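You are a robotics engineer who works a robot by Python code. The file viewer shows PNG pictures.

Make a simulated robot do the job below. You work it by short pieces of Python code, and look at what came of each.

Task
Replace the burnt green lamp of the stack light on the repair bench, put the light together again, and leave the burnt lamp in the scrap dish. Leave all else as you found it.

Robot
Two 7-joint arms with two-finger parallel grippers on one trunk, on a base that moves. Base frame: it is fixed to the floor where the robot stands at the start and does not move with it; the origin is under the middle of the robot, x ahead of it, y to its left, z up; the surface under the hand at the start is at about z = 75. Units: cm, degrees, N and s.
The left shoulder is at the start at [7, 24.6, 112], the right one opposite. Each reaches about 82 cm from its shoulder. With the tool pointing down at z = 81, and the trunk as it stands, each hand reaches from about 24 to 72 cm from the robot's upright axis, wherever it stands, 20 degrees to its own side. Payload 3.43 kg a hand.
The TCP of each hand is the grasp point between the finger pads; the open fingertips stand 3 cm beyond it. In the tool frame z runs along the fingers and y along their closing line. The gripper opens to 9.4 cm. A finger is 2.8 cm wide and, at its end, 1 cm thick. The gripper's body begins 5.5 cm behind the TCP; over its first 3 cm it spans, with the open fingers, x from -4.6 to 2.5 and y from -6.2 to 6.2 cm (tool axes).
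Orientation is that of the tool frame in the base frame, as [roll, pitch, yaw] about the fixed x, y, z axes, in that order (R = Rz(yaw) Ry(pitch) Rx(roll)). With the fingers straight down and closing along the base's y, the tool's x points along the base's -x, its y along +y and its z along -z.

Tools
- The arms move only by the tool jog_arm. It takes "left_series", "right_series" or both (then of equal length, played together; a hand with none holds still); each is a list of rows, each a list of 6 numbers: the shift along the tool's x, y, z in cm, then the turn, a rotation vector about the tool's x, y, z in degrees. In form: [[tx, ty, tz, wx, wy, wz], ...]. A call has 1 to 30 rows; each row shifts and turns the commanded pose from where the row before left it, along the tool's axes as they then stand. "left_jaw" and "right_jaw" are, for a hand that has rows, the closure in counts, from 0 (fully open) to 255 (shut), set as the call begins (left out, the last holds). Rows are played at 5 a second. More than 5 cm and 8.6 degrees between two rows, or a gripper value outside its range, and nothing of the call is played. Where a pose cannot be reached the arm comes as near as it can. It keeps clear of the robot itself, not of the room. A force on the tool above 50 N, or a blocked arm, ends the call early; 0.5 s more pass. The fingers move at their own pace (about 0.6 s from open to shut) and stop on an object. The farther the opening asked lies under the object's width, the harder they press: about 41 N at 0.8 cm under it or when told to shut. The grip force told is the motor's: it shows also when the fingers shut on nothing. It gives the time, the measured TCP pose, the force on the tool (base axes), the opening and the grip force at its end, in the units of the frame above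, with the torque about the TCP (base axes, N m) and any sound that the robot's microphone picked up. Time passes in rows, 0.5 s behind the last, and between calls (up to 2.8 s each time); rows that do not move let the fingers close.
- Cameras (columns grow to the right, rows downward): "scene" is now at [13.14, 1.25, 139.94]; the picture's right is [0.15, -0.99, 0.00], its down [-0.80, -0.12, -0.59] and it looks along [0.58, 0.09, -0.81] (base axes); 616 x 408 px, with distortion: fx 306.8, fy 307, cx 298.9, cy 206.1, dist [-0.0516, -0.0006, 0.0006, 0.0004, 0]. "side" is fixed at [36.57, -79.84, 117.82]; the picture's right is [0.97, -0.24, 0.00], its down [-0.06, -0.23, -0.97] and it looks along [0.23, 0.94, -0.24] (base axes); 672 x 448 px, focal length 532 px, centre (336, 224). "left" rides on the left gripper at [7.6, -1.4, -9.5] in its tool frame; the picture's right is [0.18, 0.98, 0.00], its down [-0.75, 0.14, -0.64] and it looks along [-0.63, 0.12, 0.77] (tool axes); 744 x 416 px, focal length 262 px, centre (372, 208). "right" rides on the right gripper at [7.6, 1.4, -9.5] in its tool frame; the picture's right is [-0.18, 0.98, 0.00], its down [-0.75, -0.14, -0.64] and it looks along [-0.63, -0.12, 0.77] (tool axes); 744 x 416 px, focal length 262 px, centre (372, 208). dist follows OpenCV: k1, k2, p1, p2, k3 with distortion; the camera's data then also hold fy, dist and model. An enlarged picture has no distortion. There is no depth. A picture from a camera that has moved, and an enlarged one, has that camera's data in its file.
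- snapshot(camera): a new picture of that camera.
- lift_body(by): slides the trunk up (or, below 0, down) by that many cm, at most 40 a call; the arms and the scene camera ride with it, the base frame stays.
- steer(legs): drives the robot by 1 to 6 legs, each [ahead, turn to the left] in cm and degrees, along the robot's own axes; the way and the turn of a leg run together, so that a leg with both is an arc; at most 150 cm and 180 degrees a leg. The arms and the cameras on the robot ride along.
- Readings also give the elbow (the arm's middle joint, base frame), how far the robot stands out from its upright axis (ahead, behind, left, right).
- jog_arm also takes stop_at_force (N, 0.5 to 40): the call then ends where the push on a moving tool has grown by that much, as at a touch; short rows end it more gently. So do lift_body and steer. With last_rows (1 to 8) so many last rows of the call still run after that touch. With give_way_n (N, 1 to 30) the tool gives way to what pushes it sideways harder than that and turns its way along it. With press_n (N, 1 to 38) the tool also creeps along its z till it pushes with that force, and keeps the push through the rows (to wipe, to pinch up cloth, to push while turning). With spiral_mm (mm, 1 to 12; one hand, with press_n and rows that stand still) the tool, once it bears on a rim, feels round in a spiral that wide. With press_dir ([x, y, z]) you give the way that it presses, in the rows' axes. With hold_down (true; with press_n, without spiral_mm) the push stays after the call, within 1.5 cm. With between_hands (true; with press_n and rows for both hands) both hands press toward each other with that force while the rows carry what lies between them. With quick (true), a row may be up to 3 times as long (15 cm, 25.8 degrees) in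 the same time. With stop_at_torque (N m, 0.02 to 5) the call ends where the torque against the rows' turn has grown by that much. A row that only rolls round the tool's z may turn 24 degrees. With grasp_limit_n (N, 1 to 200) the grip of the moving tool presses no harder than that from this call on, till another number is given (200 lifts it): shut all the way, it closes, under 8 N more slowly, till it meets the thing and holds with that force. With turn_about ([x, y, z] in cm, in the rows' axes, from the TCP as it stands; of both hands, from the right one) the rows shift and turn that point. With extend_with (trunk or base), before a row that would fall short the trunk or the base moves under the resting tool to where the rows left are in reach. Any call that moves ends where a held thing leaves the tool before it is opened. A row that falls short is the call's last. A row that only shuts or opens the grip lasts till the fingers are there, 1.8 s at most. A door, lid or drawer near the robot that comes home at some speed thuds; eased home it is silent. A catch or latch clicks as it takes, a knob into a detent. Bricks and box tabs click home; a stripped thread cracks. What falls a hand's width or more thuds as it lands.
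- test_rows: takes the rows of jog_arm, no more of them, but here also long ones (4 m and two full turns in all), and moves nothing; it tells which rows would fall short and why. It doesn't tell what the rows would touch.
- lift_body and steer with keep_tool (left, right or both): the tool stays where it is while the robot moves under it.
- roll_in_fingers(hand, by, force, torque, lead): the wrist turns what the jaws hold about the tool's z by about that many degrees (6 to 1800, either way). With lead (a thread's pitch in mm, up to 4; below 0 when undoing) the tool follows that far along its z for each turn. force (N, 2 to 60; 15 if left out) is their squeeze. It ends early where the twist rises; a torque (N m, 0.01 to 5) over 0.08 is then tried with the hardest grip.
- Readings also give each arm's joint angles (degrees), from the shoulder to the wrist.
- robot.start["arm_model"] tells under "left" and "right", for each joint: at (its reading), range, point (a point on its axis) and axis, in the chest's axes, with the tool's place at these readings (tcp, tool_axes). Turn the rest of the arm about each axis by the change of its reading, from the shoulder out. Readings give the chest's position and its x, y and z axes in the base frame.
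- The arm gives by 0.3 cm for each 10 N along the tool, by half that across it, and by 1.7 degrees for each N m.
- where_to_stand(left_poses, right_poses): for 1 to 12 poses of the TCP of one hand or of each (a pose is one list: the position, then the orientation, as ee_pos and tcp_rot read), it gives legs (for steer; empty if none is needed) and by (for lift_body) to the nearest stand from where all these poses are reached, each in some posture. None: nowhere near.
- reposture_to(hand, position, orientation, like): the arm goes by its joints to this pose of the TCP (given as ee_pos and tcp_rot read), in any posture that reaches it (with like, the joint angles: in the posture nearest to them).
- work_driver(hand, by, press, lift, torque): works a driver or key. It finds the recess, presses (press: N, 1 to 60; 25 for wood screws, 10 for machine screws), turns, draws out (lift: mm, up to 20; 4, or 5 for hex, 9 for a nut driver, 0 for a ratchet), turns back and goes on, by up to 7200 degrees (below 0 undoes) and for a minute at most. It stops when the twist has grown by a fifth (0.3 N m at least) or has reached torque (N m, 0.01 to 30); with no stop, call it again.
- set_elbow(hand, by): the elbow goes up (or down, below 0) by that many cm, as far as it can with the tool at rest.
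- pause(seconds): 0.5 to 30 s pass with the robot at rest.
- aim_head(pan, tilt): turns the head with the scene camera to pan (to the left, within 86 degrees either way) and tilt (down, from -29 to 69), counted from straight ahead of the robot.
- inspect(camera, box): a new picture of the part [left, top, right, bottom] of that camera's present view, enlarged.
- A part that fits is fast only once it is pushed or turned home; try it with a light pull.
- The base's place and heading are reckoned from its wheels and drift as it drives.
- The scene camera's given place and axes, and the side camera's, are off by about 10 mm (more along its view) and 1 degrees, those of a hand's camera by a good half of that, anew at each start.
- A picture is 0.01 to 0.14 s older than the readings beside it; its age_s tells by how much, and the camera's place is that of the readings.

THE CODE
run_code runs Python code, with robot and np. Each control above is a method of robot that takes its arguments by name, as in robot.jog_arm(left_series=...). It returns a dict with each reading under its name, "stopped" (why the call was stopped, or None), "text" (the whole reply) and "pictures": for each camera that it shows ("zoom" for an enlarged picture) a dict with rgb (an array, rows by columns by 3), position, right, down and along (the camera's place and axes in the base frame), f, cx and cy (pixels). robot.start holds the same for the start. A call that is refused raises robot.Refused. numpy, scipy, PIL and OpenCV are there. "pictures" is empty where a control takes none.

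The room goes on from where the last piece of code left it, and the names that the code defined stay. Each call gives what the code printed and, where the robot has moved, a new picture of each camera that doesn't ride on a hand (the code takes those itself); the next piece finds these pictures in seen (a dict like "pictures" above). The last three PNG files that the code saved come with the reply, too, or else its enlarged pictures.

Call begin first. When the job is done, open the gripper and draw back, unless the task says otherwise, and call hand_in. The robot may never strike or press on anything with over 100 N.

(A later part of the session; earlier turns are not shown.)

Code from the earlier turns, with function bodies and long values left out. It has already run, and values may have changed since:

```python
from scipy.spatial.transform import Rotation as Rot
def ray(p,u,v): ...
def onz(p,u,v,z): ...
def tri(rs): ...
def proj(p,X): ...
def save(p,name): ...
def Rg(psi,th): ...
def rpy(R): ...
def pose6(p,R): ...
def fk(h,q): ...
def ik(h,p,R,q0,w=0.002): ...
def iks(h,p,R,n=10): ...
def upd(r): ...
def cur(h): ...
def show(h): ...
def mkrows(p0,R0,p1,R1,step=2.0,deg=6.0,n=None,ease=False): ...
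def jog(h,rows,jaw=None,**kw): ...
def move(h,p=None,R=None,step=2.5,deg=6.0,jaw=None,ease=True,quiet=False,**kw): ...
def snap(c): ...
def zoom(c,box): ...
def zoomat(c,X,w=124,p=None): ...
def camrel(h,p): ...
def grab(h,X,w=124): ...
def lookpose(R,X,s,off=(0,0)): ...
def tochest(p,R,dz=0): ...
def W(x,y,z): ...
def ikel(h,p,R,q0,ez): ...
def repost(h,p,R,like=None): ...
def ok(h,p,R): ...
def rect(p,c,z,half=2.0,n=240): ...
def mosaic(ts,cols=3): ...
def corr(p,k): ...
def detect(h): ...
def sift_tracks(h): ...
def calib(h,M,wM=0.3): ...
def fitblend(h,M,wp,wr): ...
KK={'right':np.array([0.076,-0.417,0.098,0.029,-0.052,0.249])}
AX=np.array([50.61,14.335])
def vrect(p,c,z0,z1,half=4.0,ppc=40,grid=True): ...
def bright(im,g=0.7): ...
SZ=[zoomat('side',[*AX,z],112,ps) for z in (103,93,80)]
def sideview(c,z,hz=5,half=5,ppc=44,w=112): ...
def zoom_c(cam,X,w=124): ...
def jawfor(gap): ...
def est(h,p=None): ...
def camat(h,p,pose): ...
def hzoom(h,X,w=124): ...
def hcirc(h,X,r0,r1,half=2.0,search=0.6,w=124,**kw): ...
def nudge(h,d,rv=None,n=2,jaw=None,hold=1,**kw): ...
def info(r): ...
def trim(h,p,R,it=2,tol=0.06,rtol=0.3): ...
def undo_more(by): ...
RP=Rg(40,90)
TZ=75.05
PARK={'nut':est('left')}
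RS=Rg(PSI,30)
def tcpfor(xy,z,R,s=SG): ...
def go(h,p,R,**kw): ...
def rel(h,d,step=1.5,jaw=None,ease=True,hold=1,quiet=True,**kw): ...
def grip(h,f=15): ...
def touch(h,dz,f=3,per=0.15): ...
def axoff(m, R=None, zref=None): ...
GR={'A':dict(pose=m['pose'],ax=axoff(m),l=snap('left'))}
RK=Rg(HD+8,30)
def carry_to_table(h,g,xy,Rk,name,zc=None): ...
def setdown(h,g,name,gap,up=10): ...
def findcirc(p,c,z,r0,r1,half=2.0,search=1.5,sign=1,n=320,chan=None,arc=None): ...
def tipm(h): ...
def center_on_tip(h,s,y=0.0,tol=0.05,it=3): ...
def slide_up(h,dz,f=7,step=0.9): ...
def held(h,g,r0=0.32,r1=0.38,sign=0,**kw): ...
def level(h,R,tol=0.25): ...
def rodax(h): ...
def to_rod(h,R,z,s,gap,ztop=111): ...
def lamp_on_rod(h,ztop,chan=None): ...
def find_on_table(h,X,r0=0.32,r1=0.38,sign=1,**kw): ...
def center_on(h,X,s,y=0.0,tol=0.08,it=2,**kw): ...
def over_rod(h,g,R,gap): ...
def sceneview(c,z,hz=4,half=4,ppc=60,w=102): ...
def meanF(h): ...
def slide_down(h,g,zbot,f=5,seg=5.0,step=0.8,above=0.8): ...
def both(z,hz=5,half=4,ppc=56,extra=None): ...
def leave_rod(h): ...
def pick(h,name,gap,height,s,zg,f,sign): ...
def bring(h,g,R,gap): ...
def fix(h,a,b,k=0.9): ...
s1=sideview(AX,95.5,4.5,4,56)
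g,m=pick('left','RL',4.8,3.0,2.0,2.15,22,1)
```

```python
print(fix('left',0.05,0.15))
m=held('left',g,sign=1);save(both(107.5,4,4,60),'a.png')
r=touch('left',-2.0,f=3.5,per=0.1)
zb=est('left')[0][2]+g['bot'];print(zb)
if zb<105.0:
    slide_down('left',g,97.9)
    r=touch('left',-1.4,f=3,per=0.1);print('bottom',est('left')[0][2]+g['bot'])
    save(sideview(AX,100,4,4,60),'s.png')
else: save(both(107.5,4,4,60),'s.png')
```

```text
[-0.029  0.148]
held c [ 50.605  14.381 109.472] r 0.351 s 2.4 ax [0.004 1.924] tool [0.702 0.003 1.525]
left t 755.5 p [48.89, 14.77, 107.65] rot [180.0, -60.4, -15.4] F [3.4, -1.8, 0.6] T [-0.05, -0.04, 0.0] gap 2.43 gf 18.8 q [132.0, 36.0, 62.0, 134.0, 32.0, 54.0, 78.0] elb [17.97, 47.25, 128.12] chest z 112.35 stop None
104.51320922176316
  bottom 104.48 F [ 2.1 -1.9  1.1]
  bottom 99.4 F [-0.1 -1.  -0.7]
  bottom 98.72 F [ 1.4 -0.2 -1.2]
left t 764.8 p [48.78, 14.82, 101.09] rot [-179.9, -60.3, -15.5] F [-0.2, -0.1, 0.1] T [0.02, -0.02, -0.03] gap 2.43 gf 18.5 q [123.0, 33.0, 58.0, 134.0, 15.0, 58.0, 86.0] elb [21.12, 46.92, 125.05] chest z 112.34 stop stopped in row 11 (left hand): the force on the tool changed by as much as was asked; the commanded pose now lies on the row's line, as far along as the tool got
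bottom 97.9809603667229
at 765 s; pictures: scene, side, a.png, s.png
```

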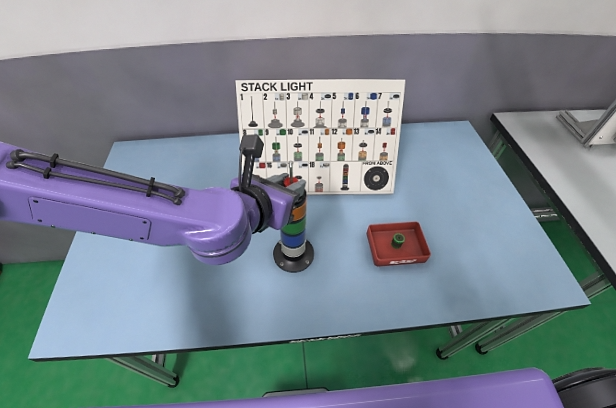

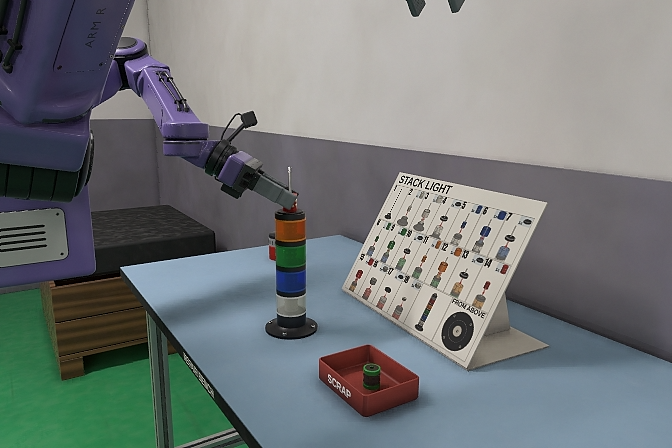

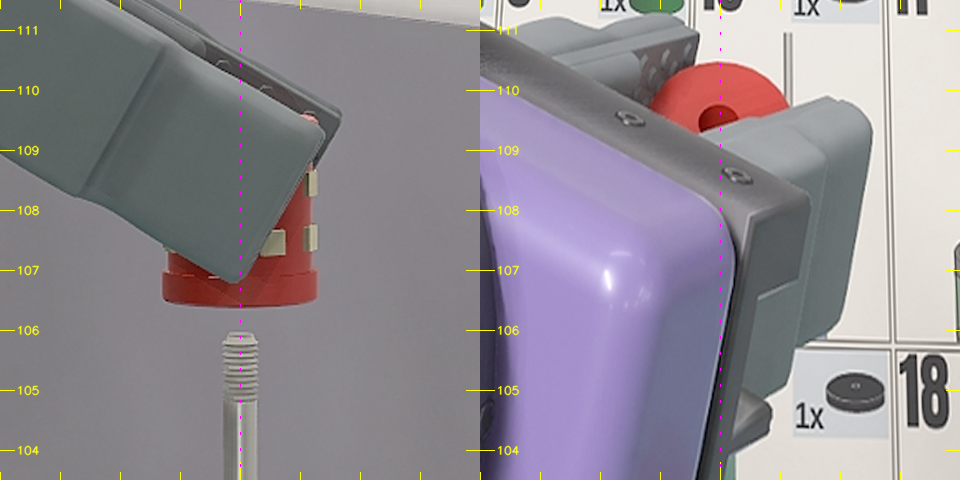

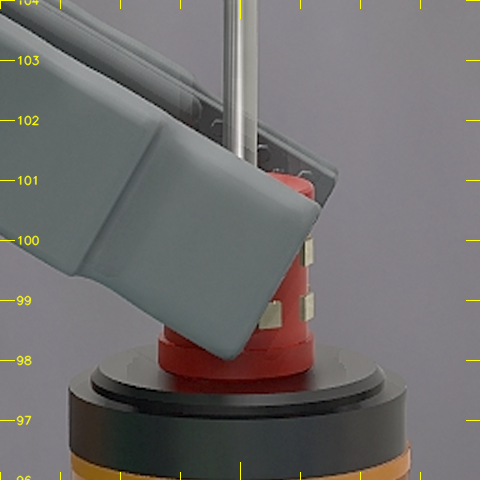

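```python
jog('left',[[0]*6]*4,jawfor(5.0))
leave_rod('left')
s0=sideview(AX,100,4,4,60)
def pick2(h,name,gap,height,s,zg,f,sign):
    c=PARK[name+'c'].copy();c[2]=TZ-0.08+height
    p,R=est(h)
    a=tcpfor(c,0,RK,s);a[2]=max(p[2],100);go(h,a,RK,step=3,jaw=jawfor(gap),quiet=True)
    a[2]=TZ+height+6;go(h,a,RK,step=2.5,quiet=True);level(h,RK)
    m=center_on(h,c,s,tol=0.15,it=1,sign=sign)
    rel(h,[0,0,tcpfor(c,TZ+zg,RK,s)[2]-est(h)[0][2]],step=1.0,stop_at_force=4)
    print(level(h,RK))
    m=center_on(h,c,s,sign=sign);show(h)
    return c,m
c,m=pick2('left','A',7.6,7.23,2.4,1.75,18,0)
print(m['tool'],m['r']);save(s0,'s.png');save(snap('left'),'l.png')
```

```text
part [54.966 61.505 82.2  ] 0.348 1.76 ax [-0.022  2.315]
[-0.141  0.202 -0.196]
  part [54.828 61.448 82.2  ] 0.339 2.9 ax [0.037 2.134]
  part [54.93 61.48 82.2 ] 0.344 2.94 ax [0.022 2.532]
  part [54.906 61.448 82.2  ] 0.341 2.98 ax [-0.014  2.39 ]
left t 785.7 p [53.1, 60.62, 78.08] rot [179.9, -59.7, 25.7] F [-0.3, -0.6, -0.3] T [0.02, 0.03, 0.02] gap 7.65 gf 0.1 q [85.0, 60.0, 54.0, 86.0, -17.0, 35.0, 110.0] elb [12.44, 54.69, 109.34] chest z 112.35 stop None
[ 4.6   -0.007 -0.293] 0.34110819272147663
at 786 s; pictures: scene, side, s.png, l.png
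```

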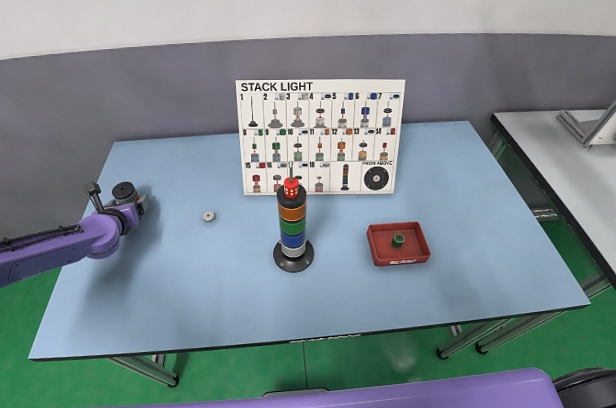

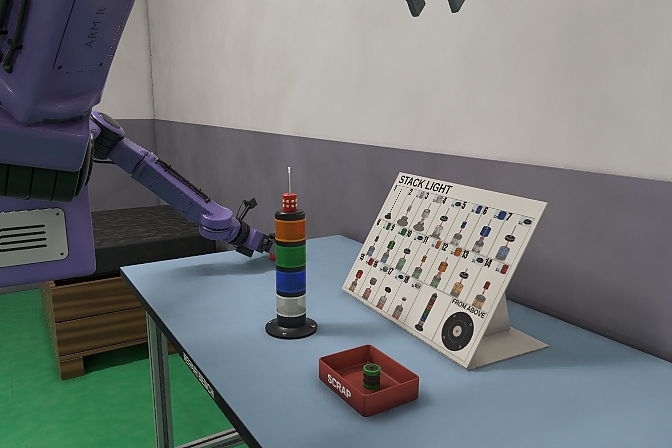

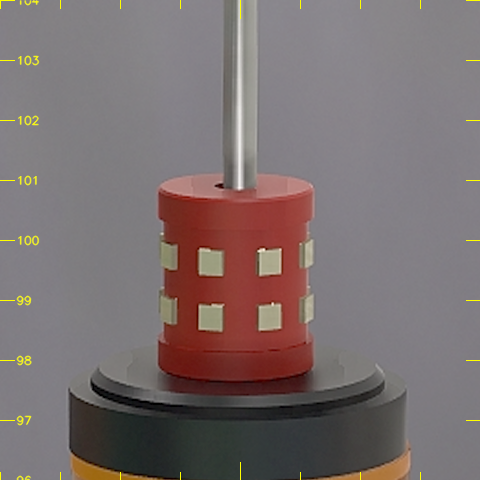

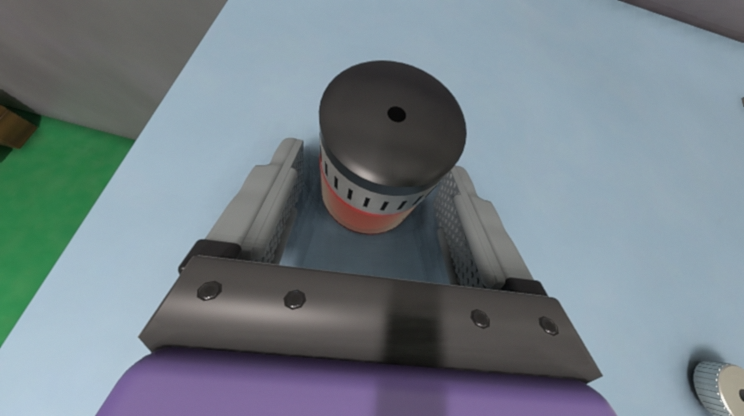

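```python
rel('left',[0,0,-0.14],step=0.1,stop_at_force=4)
m=find_on_table('left',c,sign=0)
grip('left',18)
e=est('left');g=GR['A2']=dict(pose=e,ax=m['ax'],top=4.2,bot=-3.03,sign=0);print(e[0])
m=held('left',g);g['hold']=m['ax']
rel('left',[0,0,2],step=0.5);m=held('left',g)
save(snap('left'),'l.png');save(zoom_c('side',m['c']-[0,0,4],112),'z.png')
```

```text
part [54.928 61.454 82.2  ] 0.339 2.94 ax [-0.023  2.316]
left t 790.7 p [53.1, 60.68, 77.88] rot [180.0, -59.7, 25.6] F [0.1, -0.9, 1.0] T [0.06, -0.03, 0.01] gap 5.53 gf 15.5 q [85.0, 59.0, 54.0, 86.0, -18.0, 34.0, 111.0] elb [12.45, 54.52, 109.26] chest z 112.35 stop None
[53.16  60.585 77.862]
held c [55.062 61.454 82.062] r 0.346 s 2.9 ax [0.034 2.42 ] tool [ 4.682  0.039 -0.307]
held c [55.077 61.482 83.984] r 0.345 s 3.0 ax [0.033 2.428] tool [ 4.683  0.037 -0.315]
at 792 s; pictures: scene, side, l.png, z.png
```

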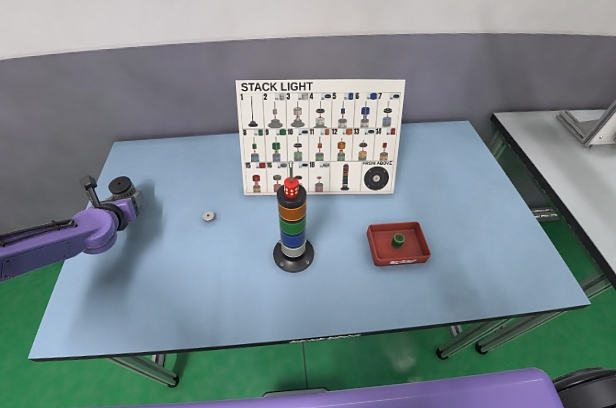

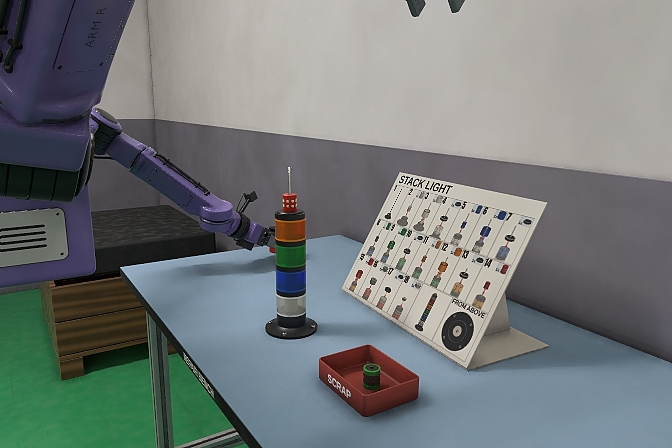

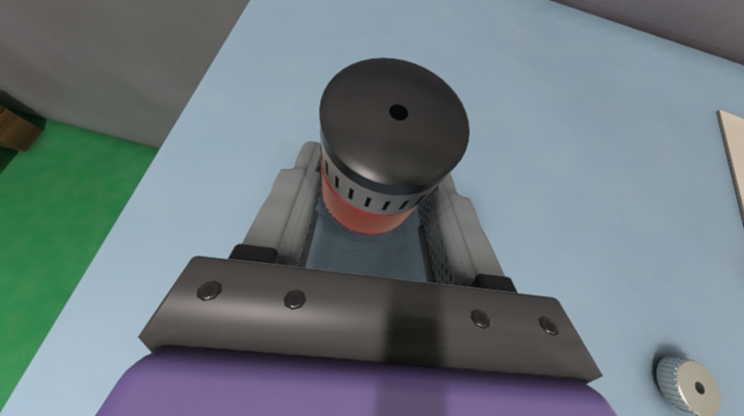

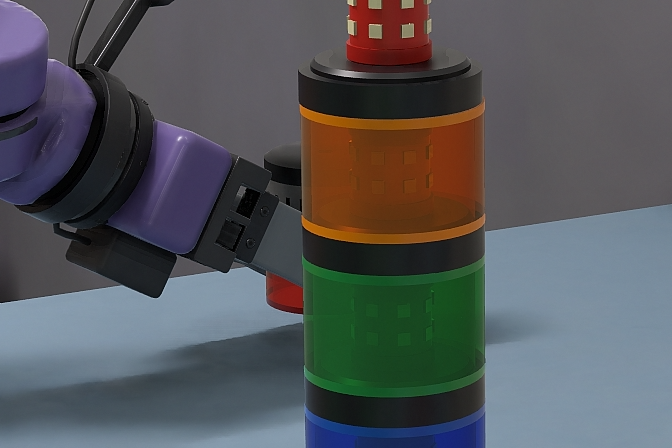

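```python
m=bring('left',g,RS,-2.9);show('left')
save(both(107,5,4,56),'s.png')
```

```text
[-0.01  -0.188  0.021]
held c [ 50.412  14.184 115.741] r 0.347 s 2.8 ax [0.047 2.465] tool [ 4.704  0.048 -0.255]
held c [ 50.663  14.383 110.224] r 0.347 s 2.8 ax [0.047 2.463] tool [ 4.704  0.047 -0.254]
bottom 102.99351629180595
left t 808.1 p [48.57, 15.03, 105.94] rot [179.9, -59.9, -15.0] F [-1.2, -0.1, -1.0] T [0.01, -0.01, -0.01] gap 5.53 gf 16.0 q [132.0, 35.0, 60.0, 134.0, 29.0, 54.0, 82.0] elb [18.26, 46.78, 127.91] chest z 112.34 stop None
at 808 s; pictures: scene, side, s.png
```

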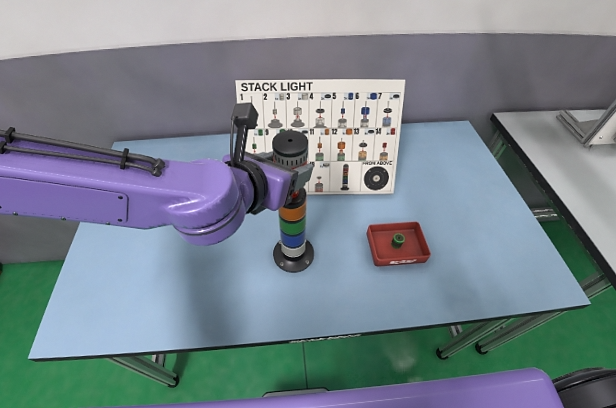

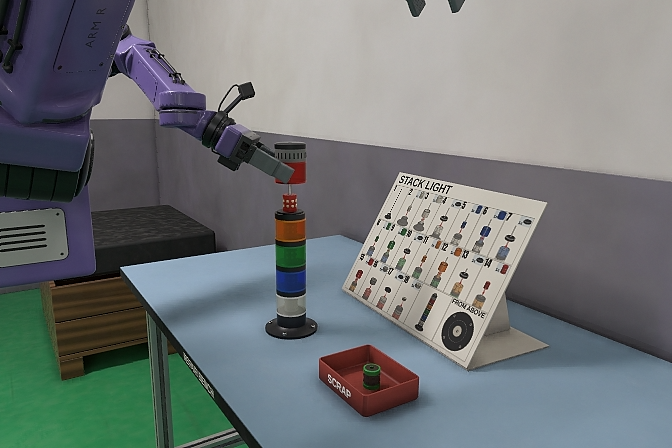

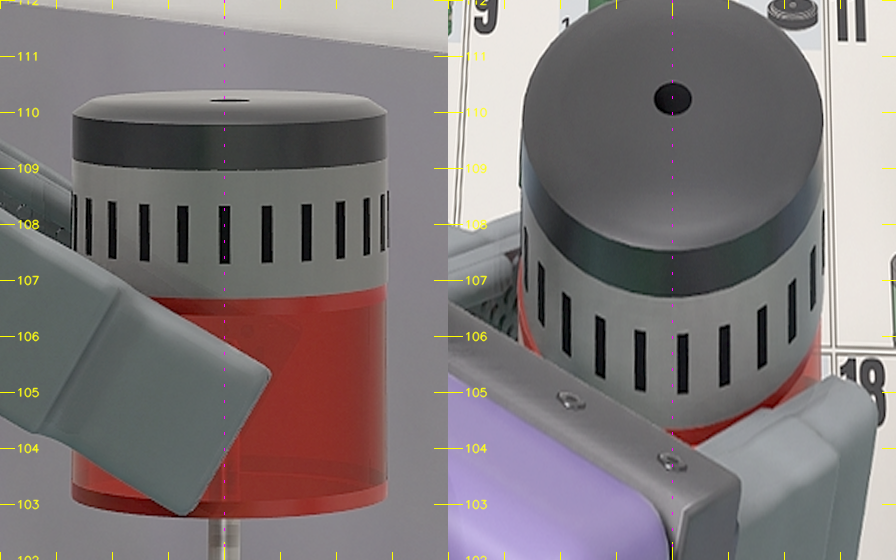

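```python
print(fix('left',0.10,0.01))
a=both(107,5,4,44)
r=touch('left',-1.3,f=3,per=0.1)
m=held('left',g)
save(np.hstack([a,both(106,5,4,44)]),'s.png')
```

```text
[-0.104 -0.019]
left t 811.9 p [48.55, 15.12, 104.7] rot [179.9, -59.9, -15.0] F [0.0, 0.1, -1.1] T [0.0, 0.04, 0.0] gap 5.53 gf 15.4 q [130.0, 35.0, 60.0, 135.0, 25.0, 55.0, 83.0] elb [18.81, 46.91, 127.41] chest z 112.34 stop None
held c [ 50.558  14.485 108.922] r 0.35 s 2.3 ax [0.04  2.465] tool [ 4.704  0.045 -0.256]
at 812 s; pictures: scene, side, s.png
```

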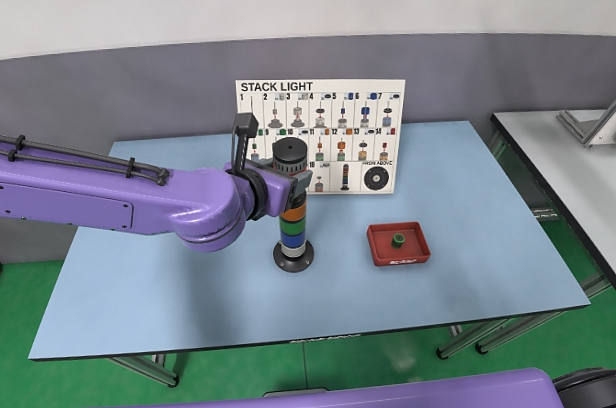

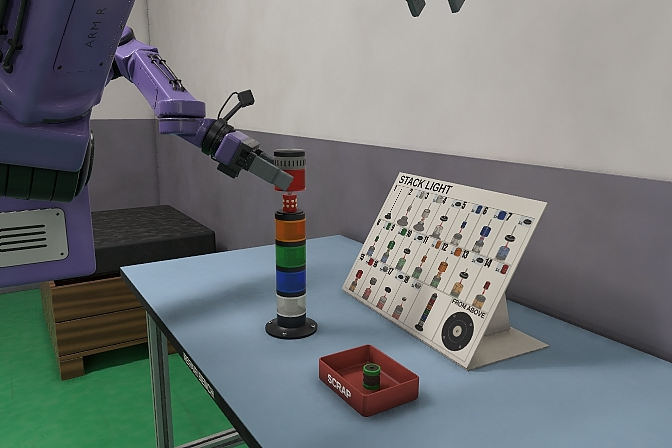

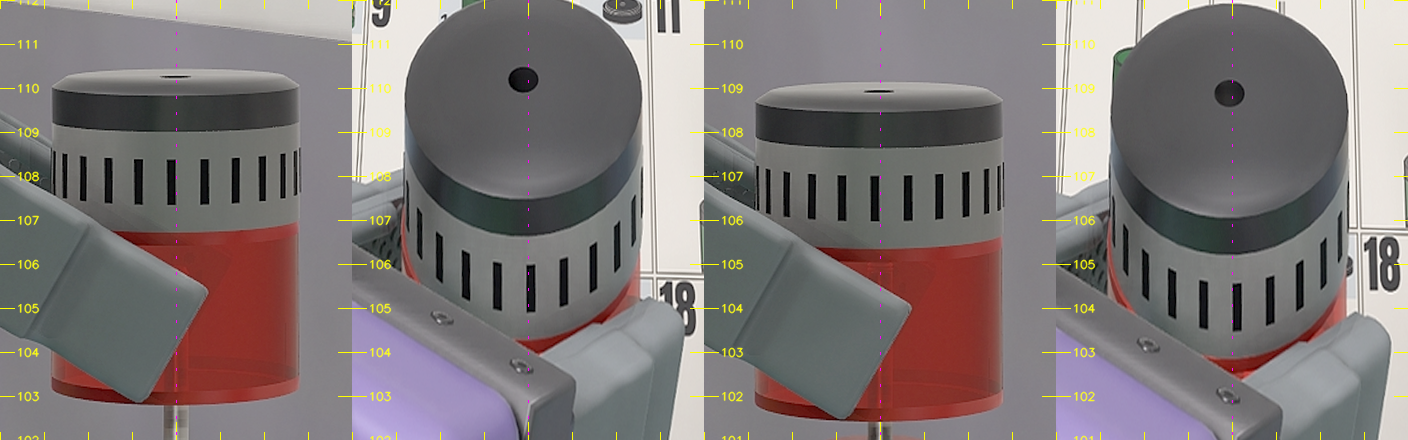

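```python
rel('left',[0,-0.05,-0.2],step=0.1,hold=0)
r=touch('left',-2.2,f=3.5,per=0.12)
m=held('left',g)
save(both(102.5,5.5,4,48,extra=bright(m['im'],0.7)),'s.png')
```

```text
left t 817.2 p [48.45, 14.89, 102.33] rot [-180.0, -60.2, -15.1] F [-1.0, -0.1, -0.8] T [0.0, 0.07, 0.0] gap 5.53 gf 15.6 q [127.0, 33.0, 58.0, 135.0, 18.0, 57.0, 86.0] elb [20.25, 47.06, 126.09] chest z 112.34 stop None
held c [ 50.483  14.321 106.515] r 0.354 s 1.7 ax [0.033 2.435] tool [ 4.694  0.031 -0.258]
at 817 s; pictures: scene, side, s.png
```

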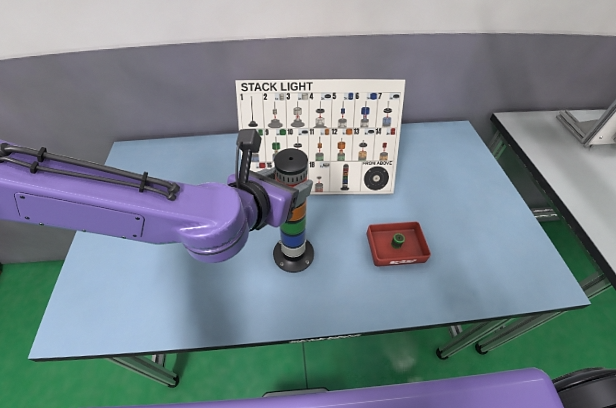

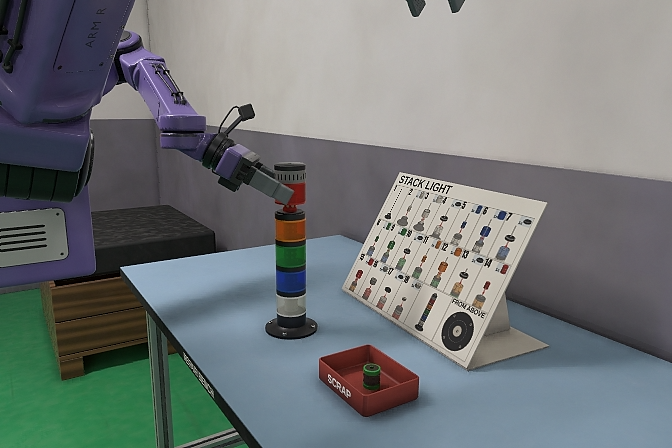

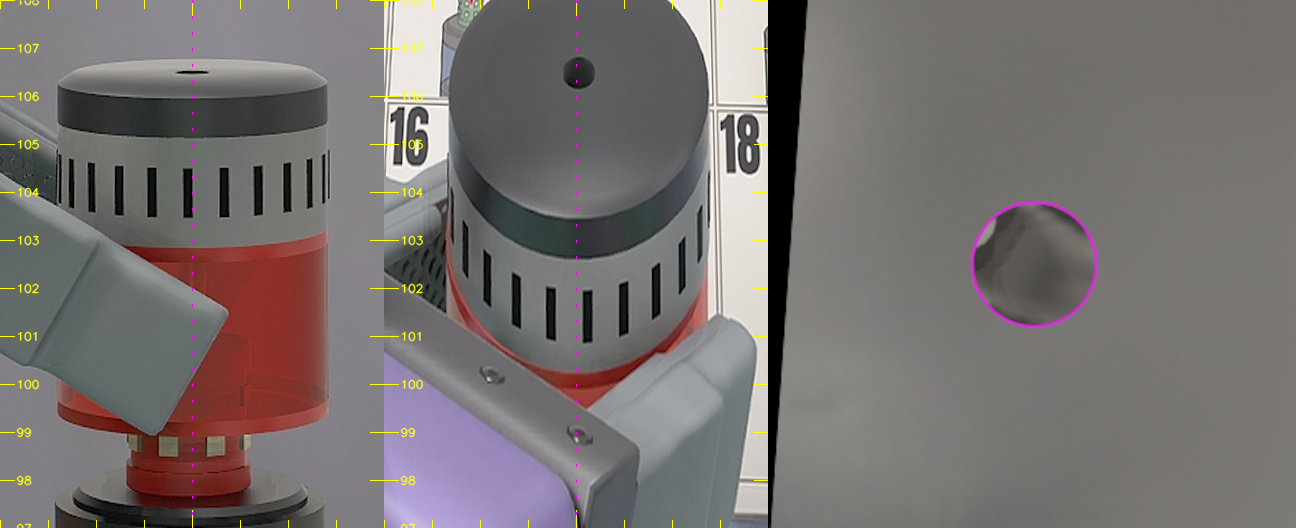

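```python
r=touch('left',-2.1,f=4,per=0.1);print('bottom',est('left')[0][2]+g['bot'])
s1=sideview(AX,101.5,5.5,4,48)
jog('left',[[0]*6]*4,jawfor(7.6))
leave_rod('left')
s2=sideview(AX,101.5,5.5,4,48)
s3=bright(vrect(corr(SZ[0],KK['side']),AX,96,107,4,48))
save(np.hstack([s1,s2,s3]),'s.png')
```

```text
left t 821.9 p [48.42, 14.99, 100.37] rot [180.0, -60.0, -15.0] F [-0.1, 0.4, 1.0] T [0.05, 0.02, 0.0] gap 5.53 gf 15.3 q [124.0, 33.0, 57.0, 135.0, 14.0, 58.0, 88.0] elb [20.99, 46.8, 125.05] chest z 112.33 stop stopped in row 21 (left hand): the force on the tool changed by as much as was asked; the commanded pose now lies on the row's line, as far along as the tool got
bottom 97.39742319058692
at 828 s; pictures: scene, side, s.png
```

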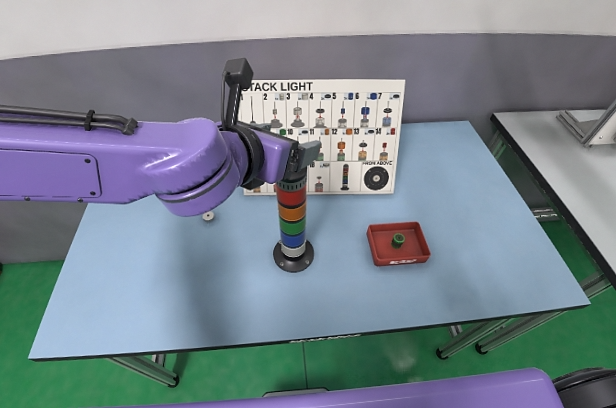

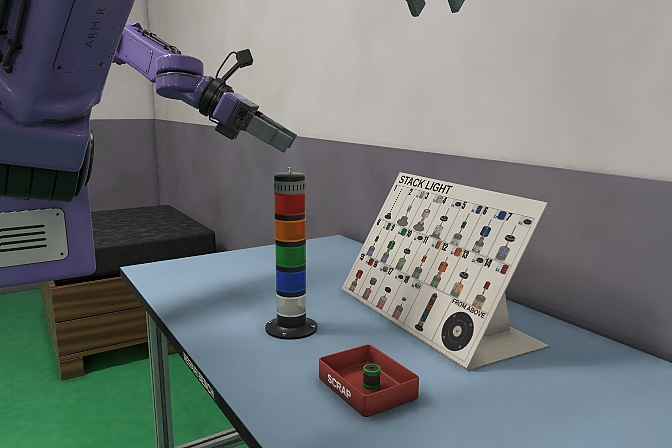

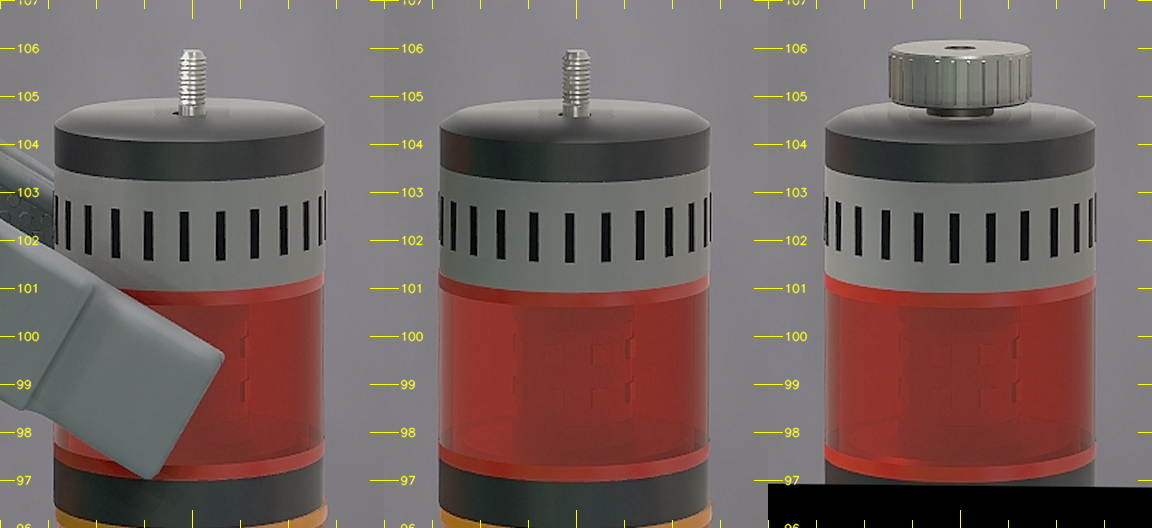

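```python
c=PARK['nutc'].copy();c[2]=76.4
go('left',W(54,18,113),Rg(5,55),step=3,quiet=True,jaw=jawfor(5.0))
go('left',[c[0],c[1],100],Rg(40,90),step=3,quiet=True)
go('left',[c[0],c[1],83],RP,step=2.5,quiet=True)
print(level('left',RP))
def nutm(h,X):
    m=hcirc(h,np.array(X),0.30,0.36,half=2.0,search=0.5,sign=0);print('  nut',m['c'],round(m['r'],3),round(m['s'],2),m['tool']);return m
m=nutm('left',c);rel('left',np.r_[m['c'][:2]-m['pose'][0][:2],78.47-m['pose'][0][2]],step=0.9,stop_at_force=4)
print(level('left',RP))
for i in range(3):
    m=nutm('left',c);d=m['c'][:2]-m['pose'][0][:2]
    if np.linalg.norm(m['tool'][:2])<0.05 or i==2: break
    nudge('left',np.r_[0.75*d,0])
show('left');save(m['im'],'n.png');save(snap('left'),'l.png')
```

```text
[ 0.298 -0.377 -0.337]
  nut [55.745 38.697 76.4  ] 0.344 0.82 [-0.115 -0.079  6.633]
[0.205 0.132 0.151]
  nut [55.775 38.733 76.4  ] 0.339 0.92 [0.065 0.025 1.997]
  nut [55.815 38.777 76.4  ] 0.338 0.97 [-0.024 -0.021  1.962]
left t 841.7 p [55.83, 38.85, 78.31] rot [-179.7, 0.0, 40.1] F [0.9, -0.5, -0.1] T [-0.03, 0.02, 0.02] gap 4.97 gf 0.1 q [98.0, 24.0, 49.0, 68.0, 95.0, 69.0, 38.0] elb [27.42, 44.72, 113.97] chest z 112.29 stop None
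at 842 s; pictures: scene, side, n.png, l.png
```

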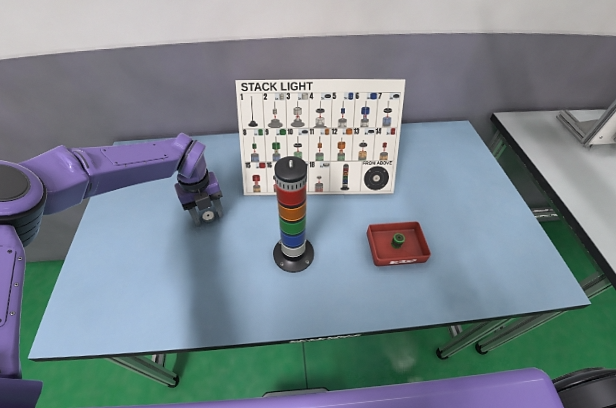

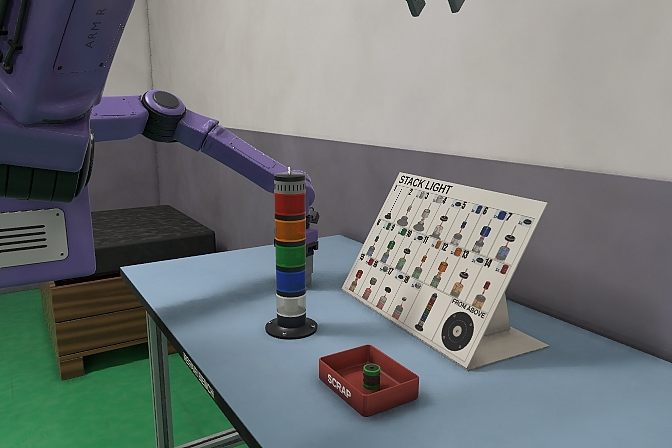

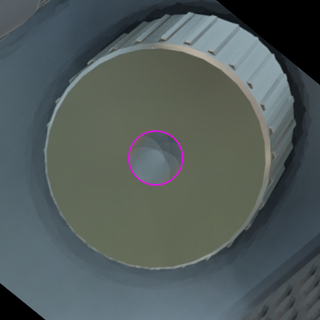

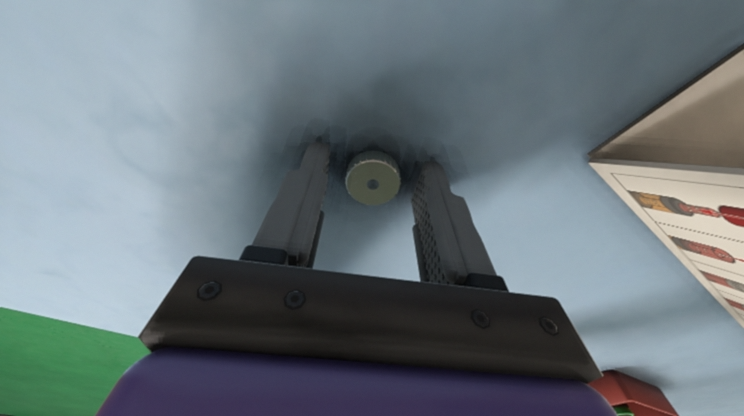

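```python
grip('left',25)
e=est('left');m=nutm('left',c);gN=dict(pose=e,top=76.4-e[0][2],bot=75.04-e[0][2]);print(gN['top'])
rel('left',[0,0,4],step=1)
rel('left',[0,0,31],step=3)
RN2=Rot.from_euler('z',81.5-rpy(e[1])[2],degrees=True).as_matrix()@e[1]
RN2=Rg(81.5,90)
go('left',[*AX,112],RN2,step=2.5,quiet=True)
print(level('left',RN2,0.15))
e=est('left');m=nutm('left',[e[0][0],e[0][1],e[0][2]+gN['top']])
rel('left',np.r_[AX-m['c'][:2],105.95+0.45-gN['bot']-e[0][2]],step=0.6,stop_at_force=3,quiet=False)
e=est('left');m=nutm('left',[e[0][0],e[0][1],e[0][2]+gN['top']]);print(rpy(e[1]))
save(both(106.5,3.5,4,60,extra=m['im']),'s.png')
```

```text
left t 845.2 p [55.82, 38.82, 78.33] rot [-179.7, 0.0, 40.1] F [-0.5, -0.9, 0.1] T [0.01, 0.01, 0.04] gap 2.78 gf 23.6 q [98.0, 24.0, 49.0, 68.0, 95.0, 69.0, 38.0] elb [27.42, 44.72, 113.97] chest z 112.29 stop None
  nut [55.823 38.722 76.4  ] 0.339 0.98 [-0.02   0.009  1.984]
-1.9842996440656577
[ 0.061 -0.007  0.366]
  nut [ 50.373  14.228 110.021] 0.338 1.25 [-0.016  0.011  1.984]
left t 856.2 p [50.71, 14.49, 109.73] rot [180.0, 0.0, 81.9] F [0.2, 0.2, -0.4] T [-0.03, -0.01, 0.0] gap 2.78 gf 23.6 q [136.0, 7.0, 60.0, 82.0, 109.0, 97.0, 93.0] elb [23.89, 34.61, 131.93] chest z 112.3 stop None
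  nut [ 50.754  14.362 107.714] 0.337 1.56 [-0.016  0.011  1.984]
[179.9927767736149, -0.08050949535100814, 81.8945506151312]
at 856 s; pictures: scene, side, s.png
```

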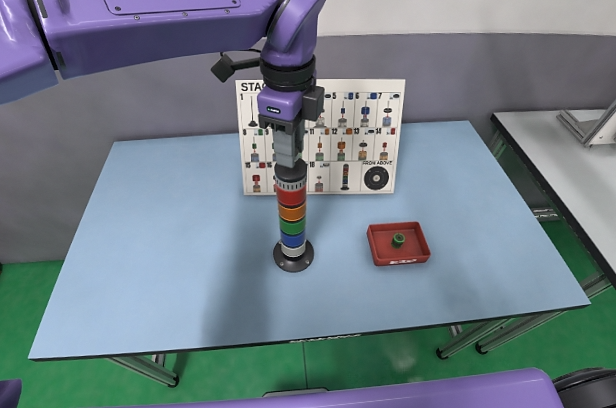

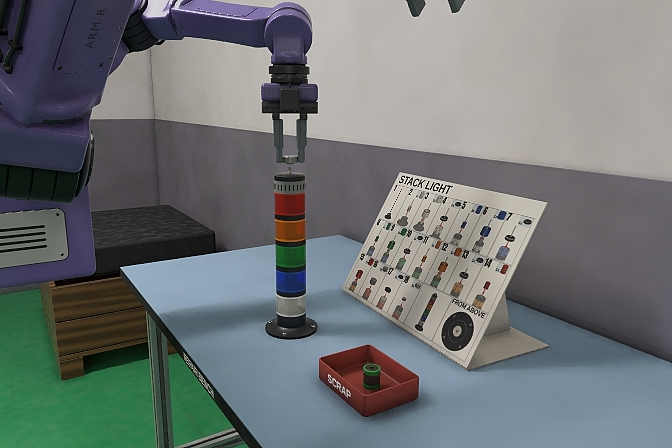

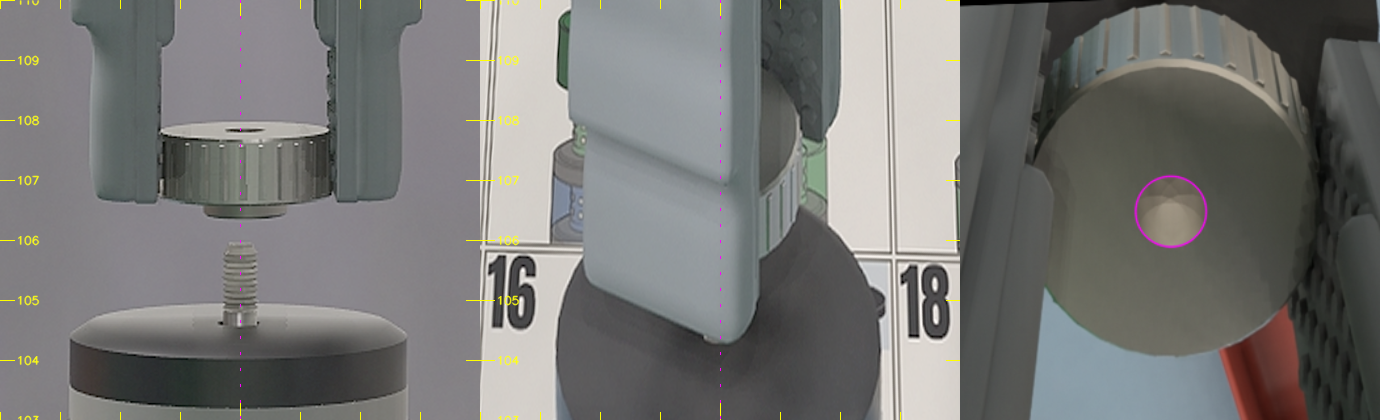

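```python
print(fix('left',0.09,-0.05))
a=both(106.5,3,3.5,56)
r=touch('left',-1.7,f=3,per=0.08)
print(meanF('left'),est('left')[0])
save(np.hstack([a,sideview(AX,106.5,3,3.5,56)]),'s.png')
```

```text
[-0.103 -0.081]
left t 861.0 p [50.61, 14.29, 108.3] rot [-180.0, -0.2, 81.8] F [1.3, 1.6, 0.5] T [0.02, -0.03, 0.01] gap 2.78 gf 23.2 q [135.0, 7.0, 60.0, 83.0, 109.0, 95.0, 95.0] elb [24.19, 34.49, 131.56] chest z 112.3 stop stopped in row 18 (left hand): the force on the tool changed by as much as was asked; the commanded pose now lies on the row's line, as far along as the tool got
[1.6 0.4 0. ] [ 50.613  14.302 108.324]
at 862 s; pictures: scene, side, s.png
```

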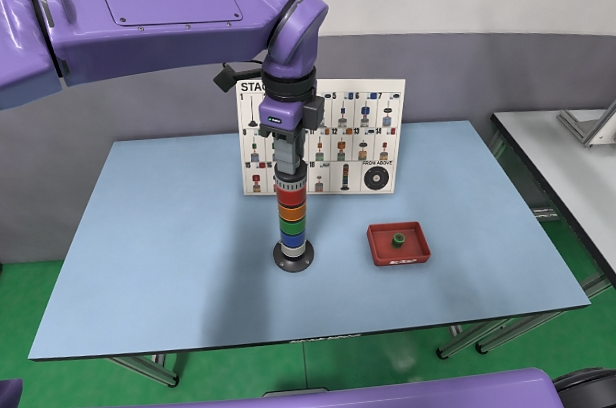

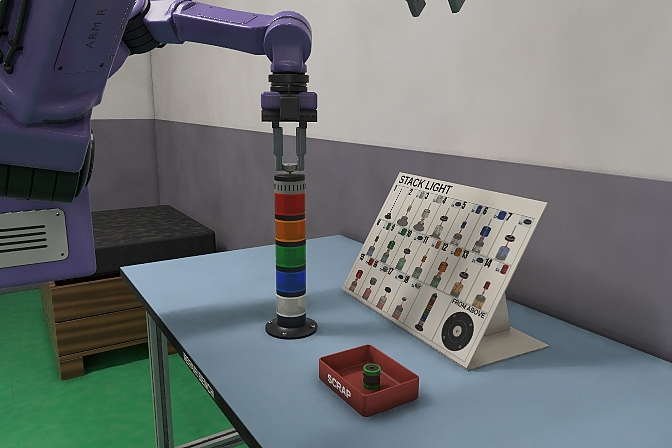

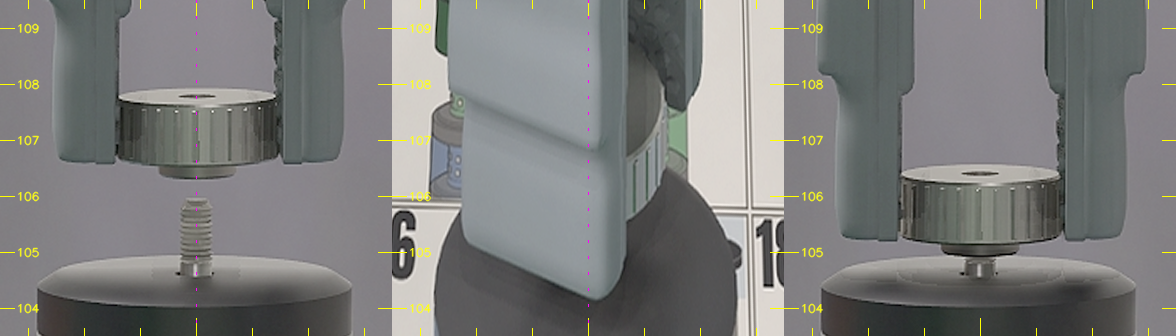

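```python
r=jog('left',[[0,0,0,0,0,10]]*20,press_n=4,stop_at_torque=0.25);show('left')
print(meanF('left'),est('left')[0],rpy(est('left')[1]))
save(sideview(AX,106,3,3.5,70),'s.png')
```

```text
left t 866.5 p [50.69, 14.31, 108.34] rot [-180.0, 0.2, -118.6] F [1.5, 2.3, 2.5] T [0.02, 0.05, 0.02] gap 2.78 gf 23.7 q [127.0, 11.0, 70.0, 83.0, 95.0, 102.0, -104.0] elb [25.93, 37.03, 128.76] chest z 112.25 stop None
[1.4 3.2 2.1] [ 50.719  14.309 108.342] [179.90645606021425, 0.15286644631339674, -118.65372913746292]
at 867 s; pictures: scene, side, s.png
```

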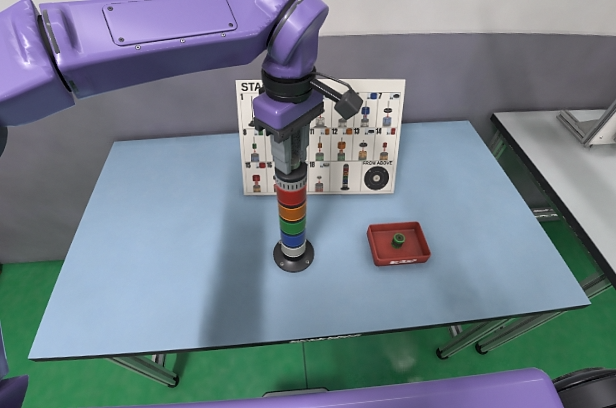

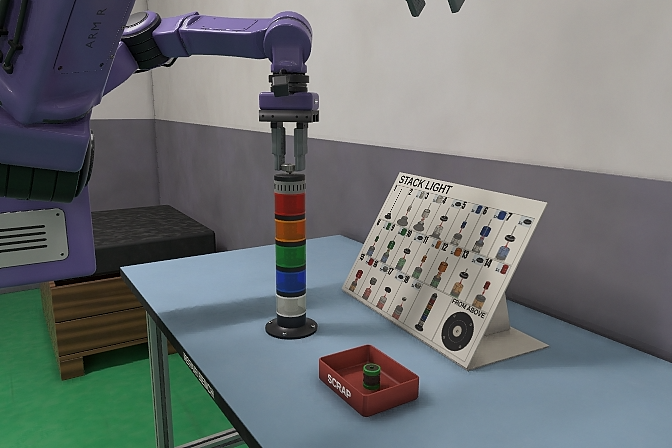

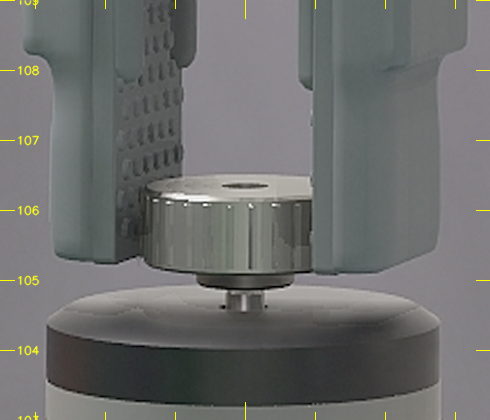

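```python
nudge('left',[0.03,0.06,0.03])
r=upd(robot.roll_in_fingers(hand='left',by=900,lead=1.0,force=15));show('left');print(info(r))
save(sideview(AX,106,3,3.5,70),'s.png')
```

```text
left t 924.7 p [50.72, 14.32, 108.09] rot [179.8, 1.1, -118.8] F [-0.3, 0.0, 0.8] T [-0.01, -0.02, 0.03] gap 4.39 gf 0.1 q [122.0, 12.0, 75.0, 83.0, 88.0, 107.0, -104.0] elb [26.51, 37.5, 126.95] chest z 112.25 stop None
{'stopped': None, 't': 924.7, 'fingers rolled': 900.0, 'strokes': 6}
at 925 s; pictures: scene, side, s.png
```

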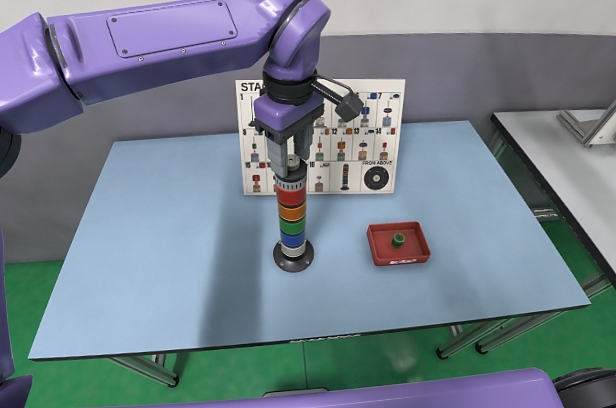

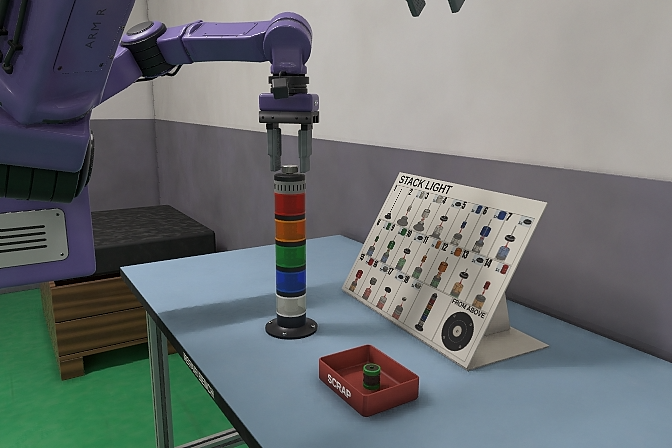

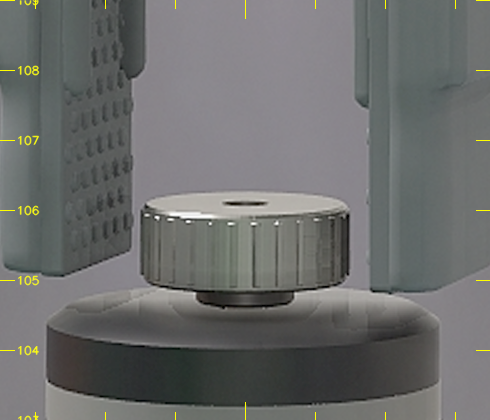

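```python
def regrip(psi=100,ztop=106.08):
    jog('left',[[0]*6]*3,jawfor(4.6))
    yaw=rpy(est('left')[1])[2];dy=(psi-yaw)%360
    n=int(np.ceil(dy/15));jog('left',[[0,0,0,0,0,-dy/n]]*n)
    print(level('left',Rg(psi,90),0.15))
    for i in range(3):
        m=nutm('left',[*AX,ztop]);d=m['c']-m['pose'][0];d[2]+=2.02
        if np.linalg.norm(m['tool'][:2])<0.05 or i==2: break
        nudge('left',0.75*d)
    grip('left',200)
regrip()
for i in range(5):
    r=jog('left',[[0,0,0.1*4/360,0,0,4]]*12,stop_at_torque=0.2);show('left')
    if r['stopped']: break
save(sideview(AX,106,3,3.5,70),'s.png')
```

```text
[-0.121 -0.049 -0.159]
  nut [ 50.564  14.321 106.08 ] 0.312 1.59 [ 0.105 -0.016  1.877]
  nut [ 50.751  14.26  106.08 ] 0.314 1.48 [-0.066 -0.035  2.128]
  nut [ 50.695  14.336 106.08 ] 0.315 1.64 [0.053 0.031 2.004]
left t 934.3 p [50.7, 14.31, 107.98] rot [179.9, 0.2, 99.8] F [-0.5, -3.0, -0.1] T [-0.02, -0.02, 0.03] gap 2.76 gf 41.0 q [119.0, 13.0, 80.0, 84.0, 83.0, 109.0, 115.0] elb [27.12, 38.49, 125.58] chest z 112.35 stop None
left t 937.2 p [50.65, 14.33, 107.96] rot [-180.0, 0.1, 52.0] F [-1.0, -0.2, 0.4] T [0.03, -0.02, -0.01] gap 2.76 gf 40.9 q [120.0, 13.0, 78.0, 83.0, 84.0, 109.0, 67.0] elb [26.89, 38.55, 126.02] chest z 112.36 stop None
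left t 940.0 p [50.63, 14.37, 107.95] rot [-179.9, 0.2, 4.2] F [-1.9, 1.1, -0.4] T [-0.02, 0.03, 0.03] gap 2.76 gf 41.2 q [120.0, 13.0, 78.0, 84.0, 86.0, 108.0, 19.0] elb [27.23, 38.44, 126.05] chest z 112.36 stop None
left t 942.9 p [50.57, 14.48, 108.03] rot [-179.9, 0.1, -44.2] F [-0.1, 1.9, -0.5] T [0.06, 0.0, 0.02] gap 2.76 gf 40.6 q [121.0, 12.0, 77.0, 84.0, 86.0, 107.0, -29.0] elb [26.74, 38.32, 126.12] chest z 112.24 stop None
left t 945.7 p [50.62, 14.5, 108.01] rot [-180.0, 0.0, -91.9] F [0.9, 3.5, -0.2] T [0.06, 0.0, 0.04] gap 2.76 gf 40.9 q [121.0, 12.0, 76.0, 84.0, 87.0, 107.0, -77.0] elb [26.69, 38.15, 126.89] chest z 112.24 stop None
left t 949.2 p [50.59, 14.47, 107.97] rot [179.9, 0.0, -140.3] F [2.2, -0.2, -5.1] T [-0.01, -0.08, 0.02] gap 2.76 gf 41.3 q [122.0, 12.0, 76.0, 84.0, 88.0, 106.0, -125.0] elb [26.61, 38.15, 127.11] chest z 112.2 stop None
at 949 s; pictures: scene, side, s.png
```

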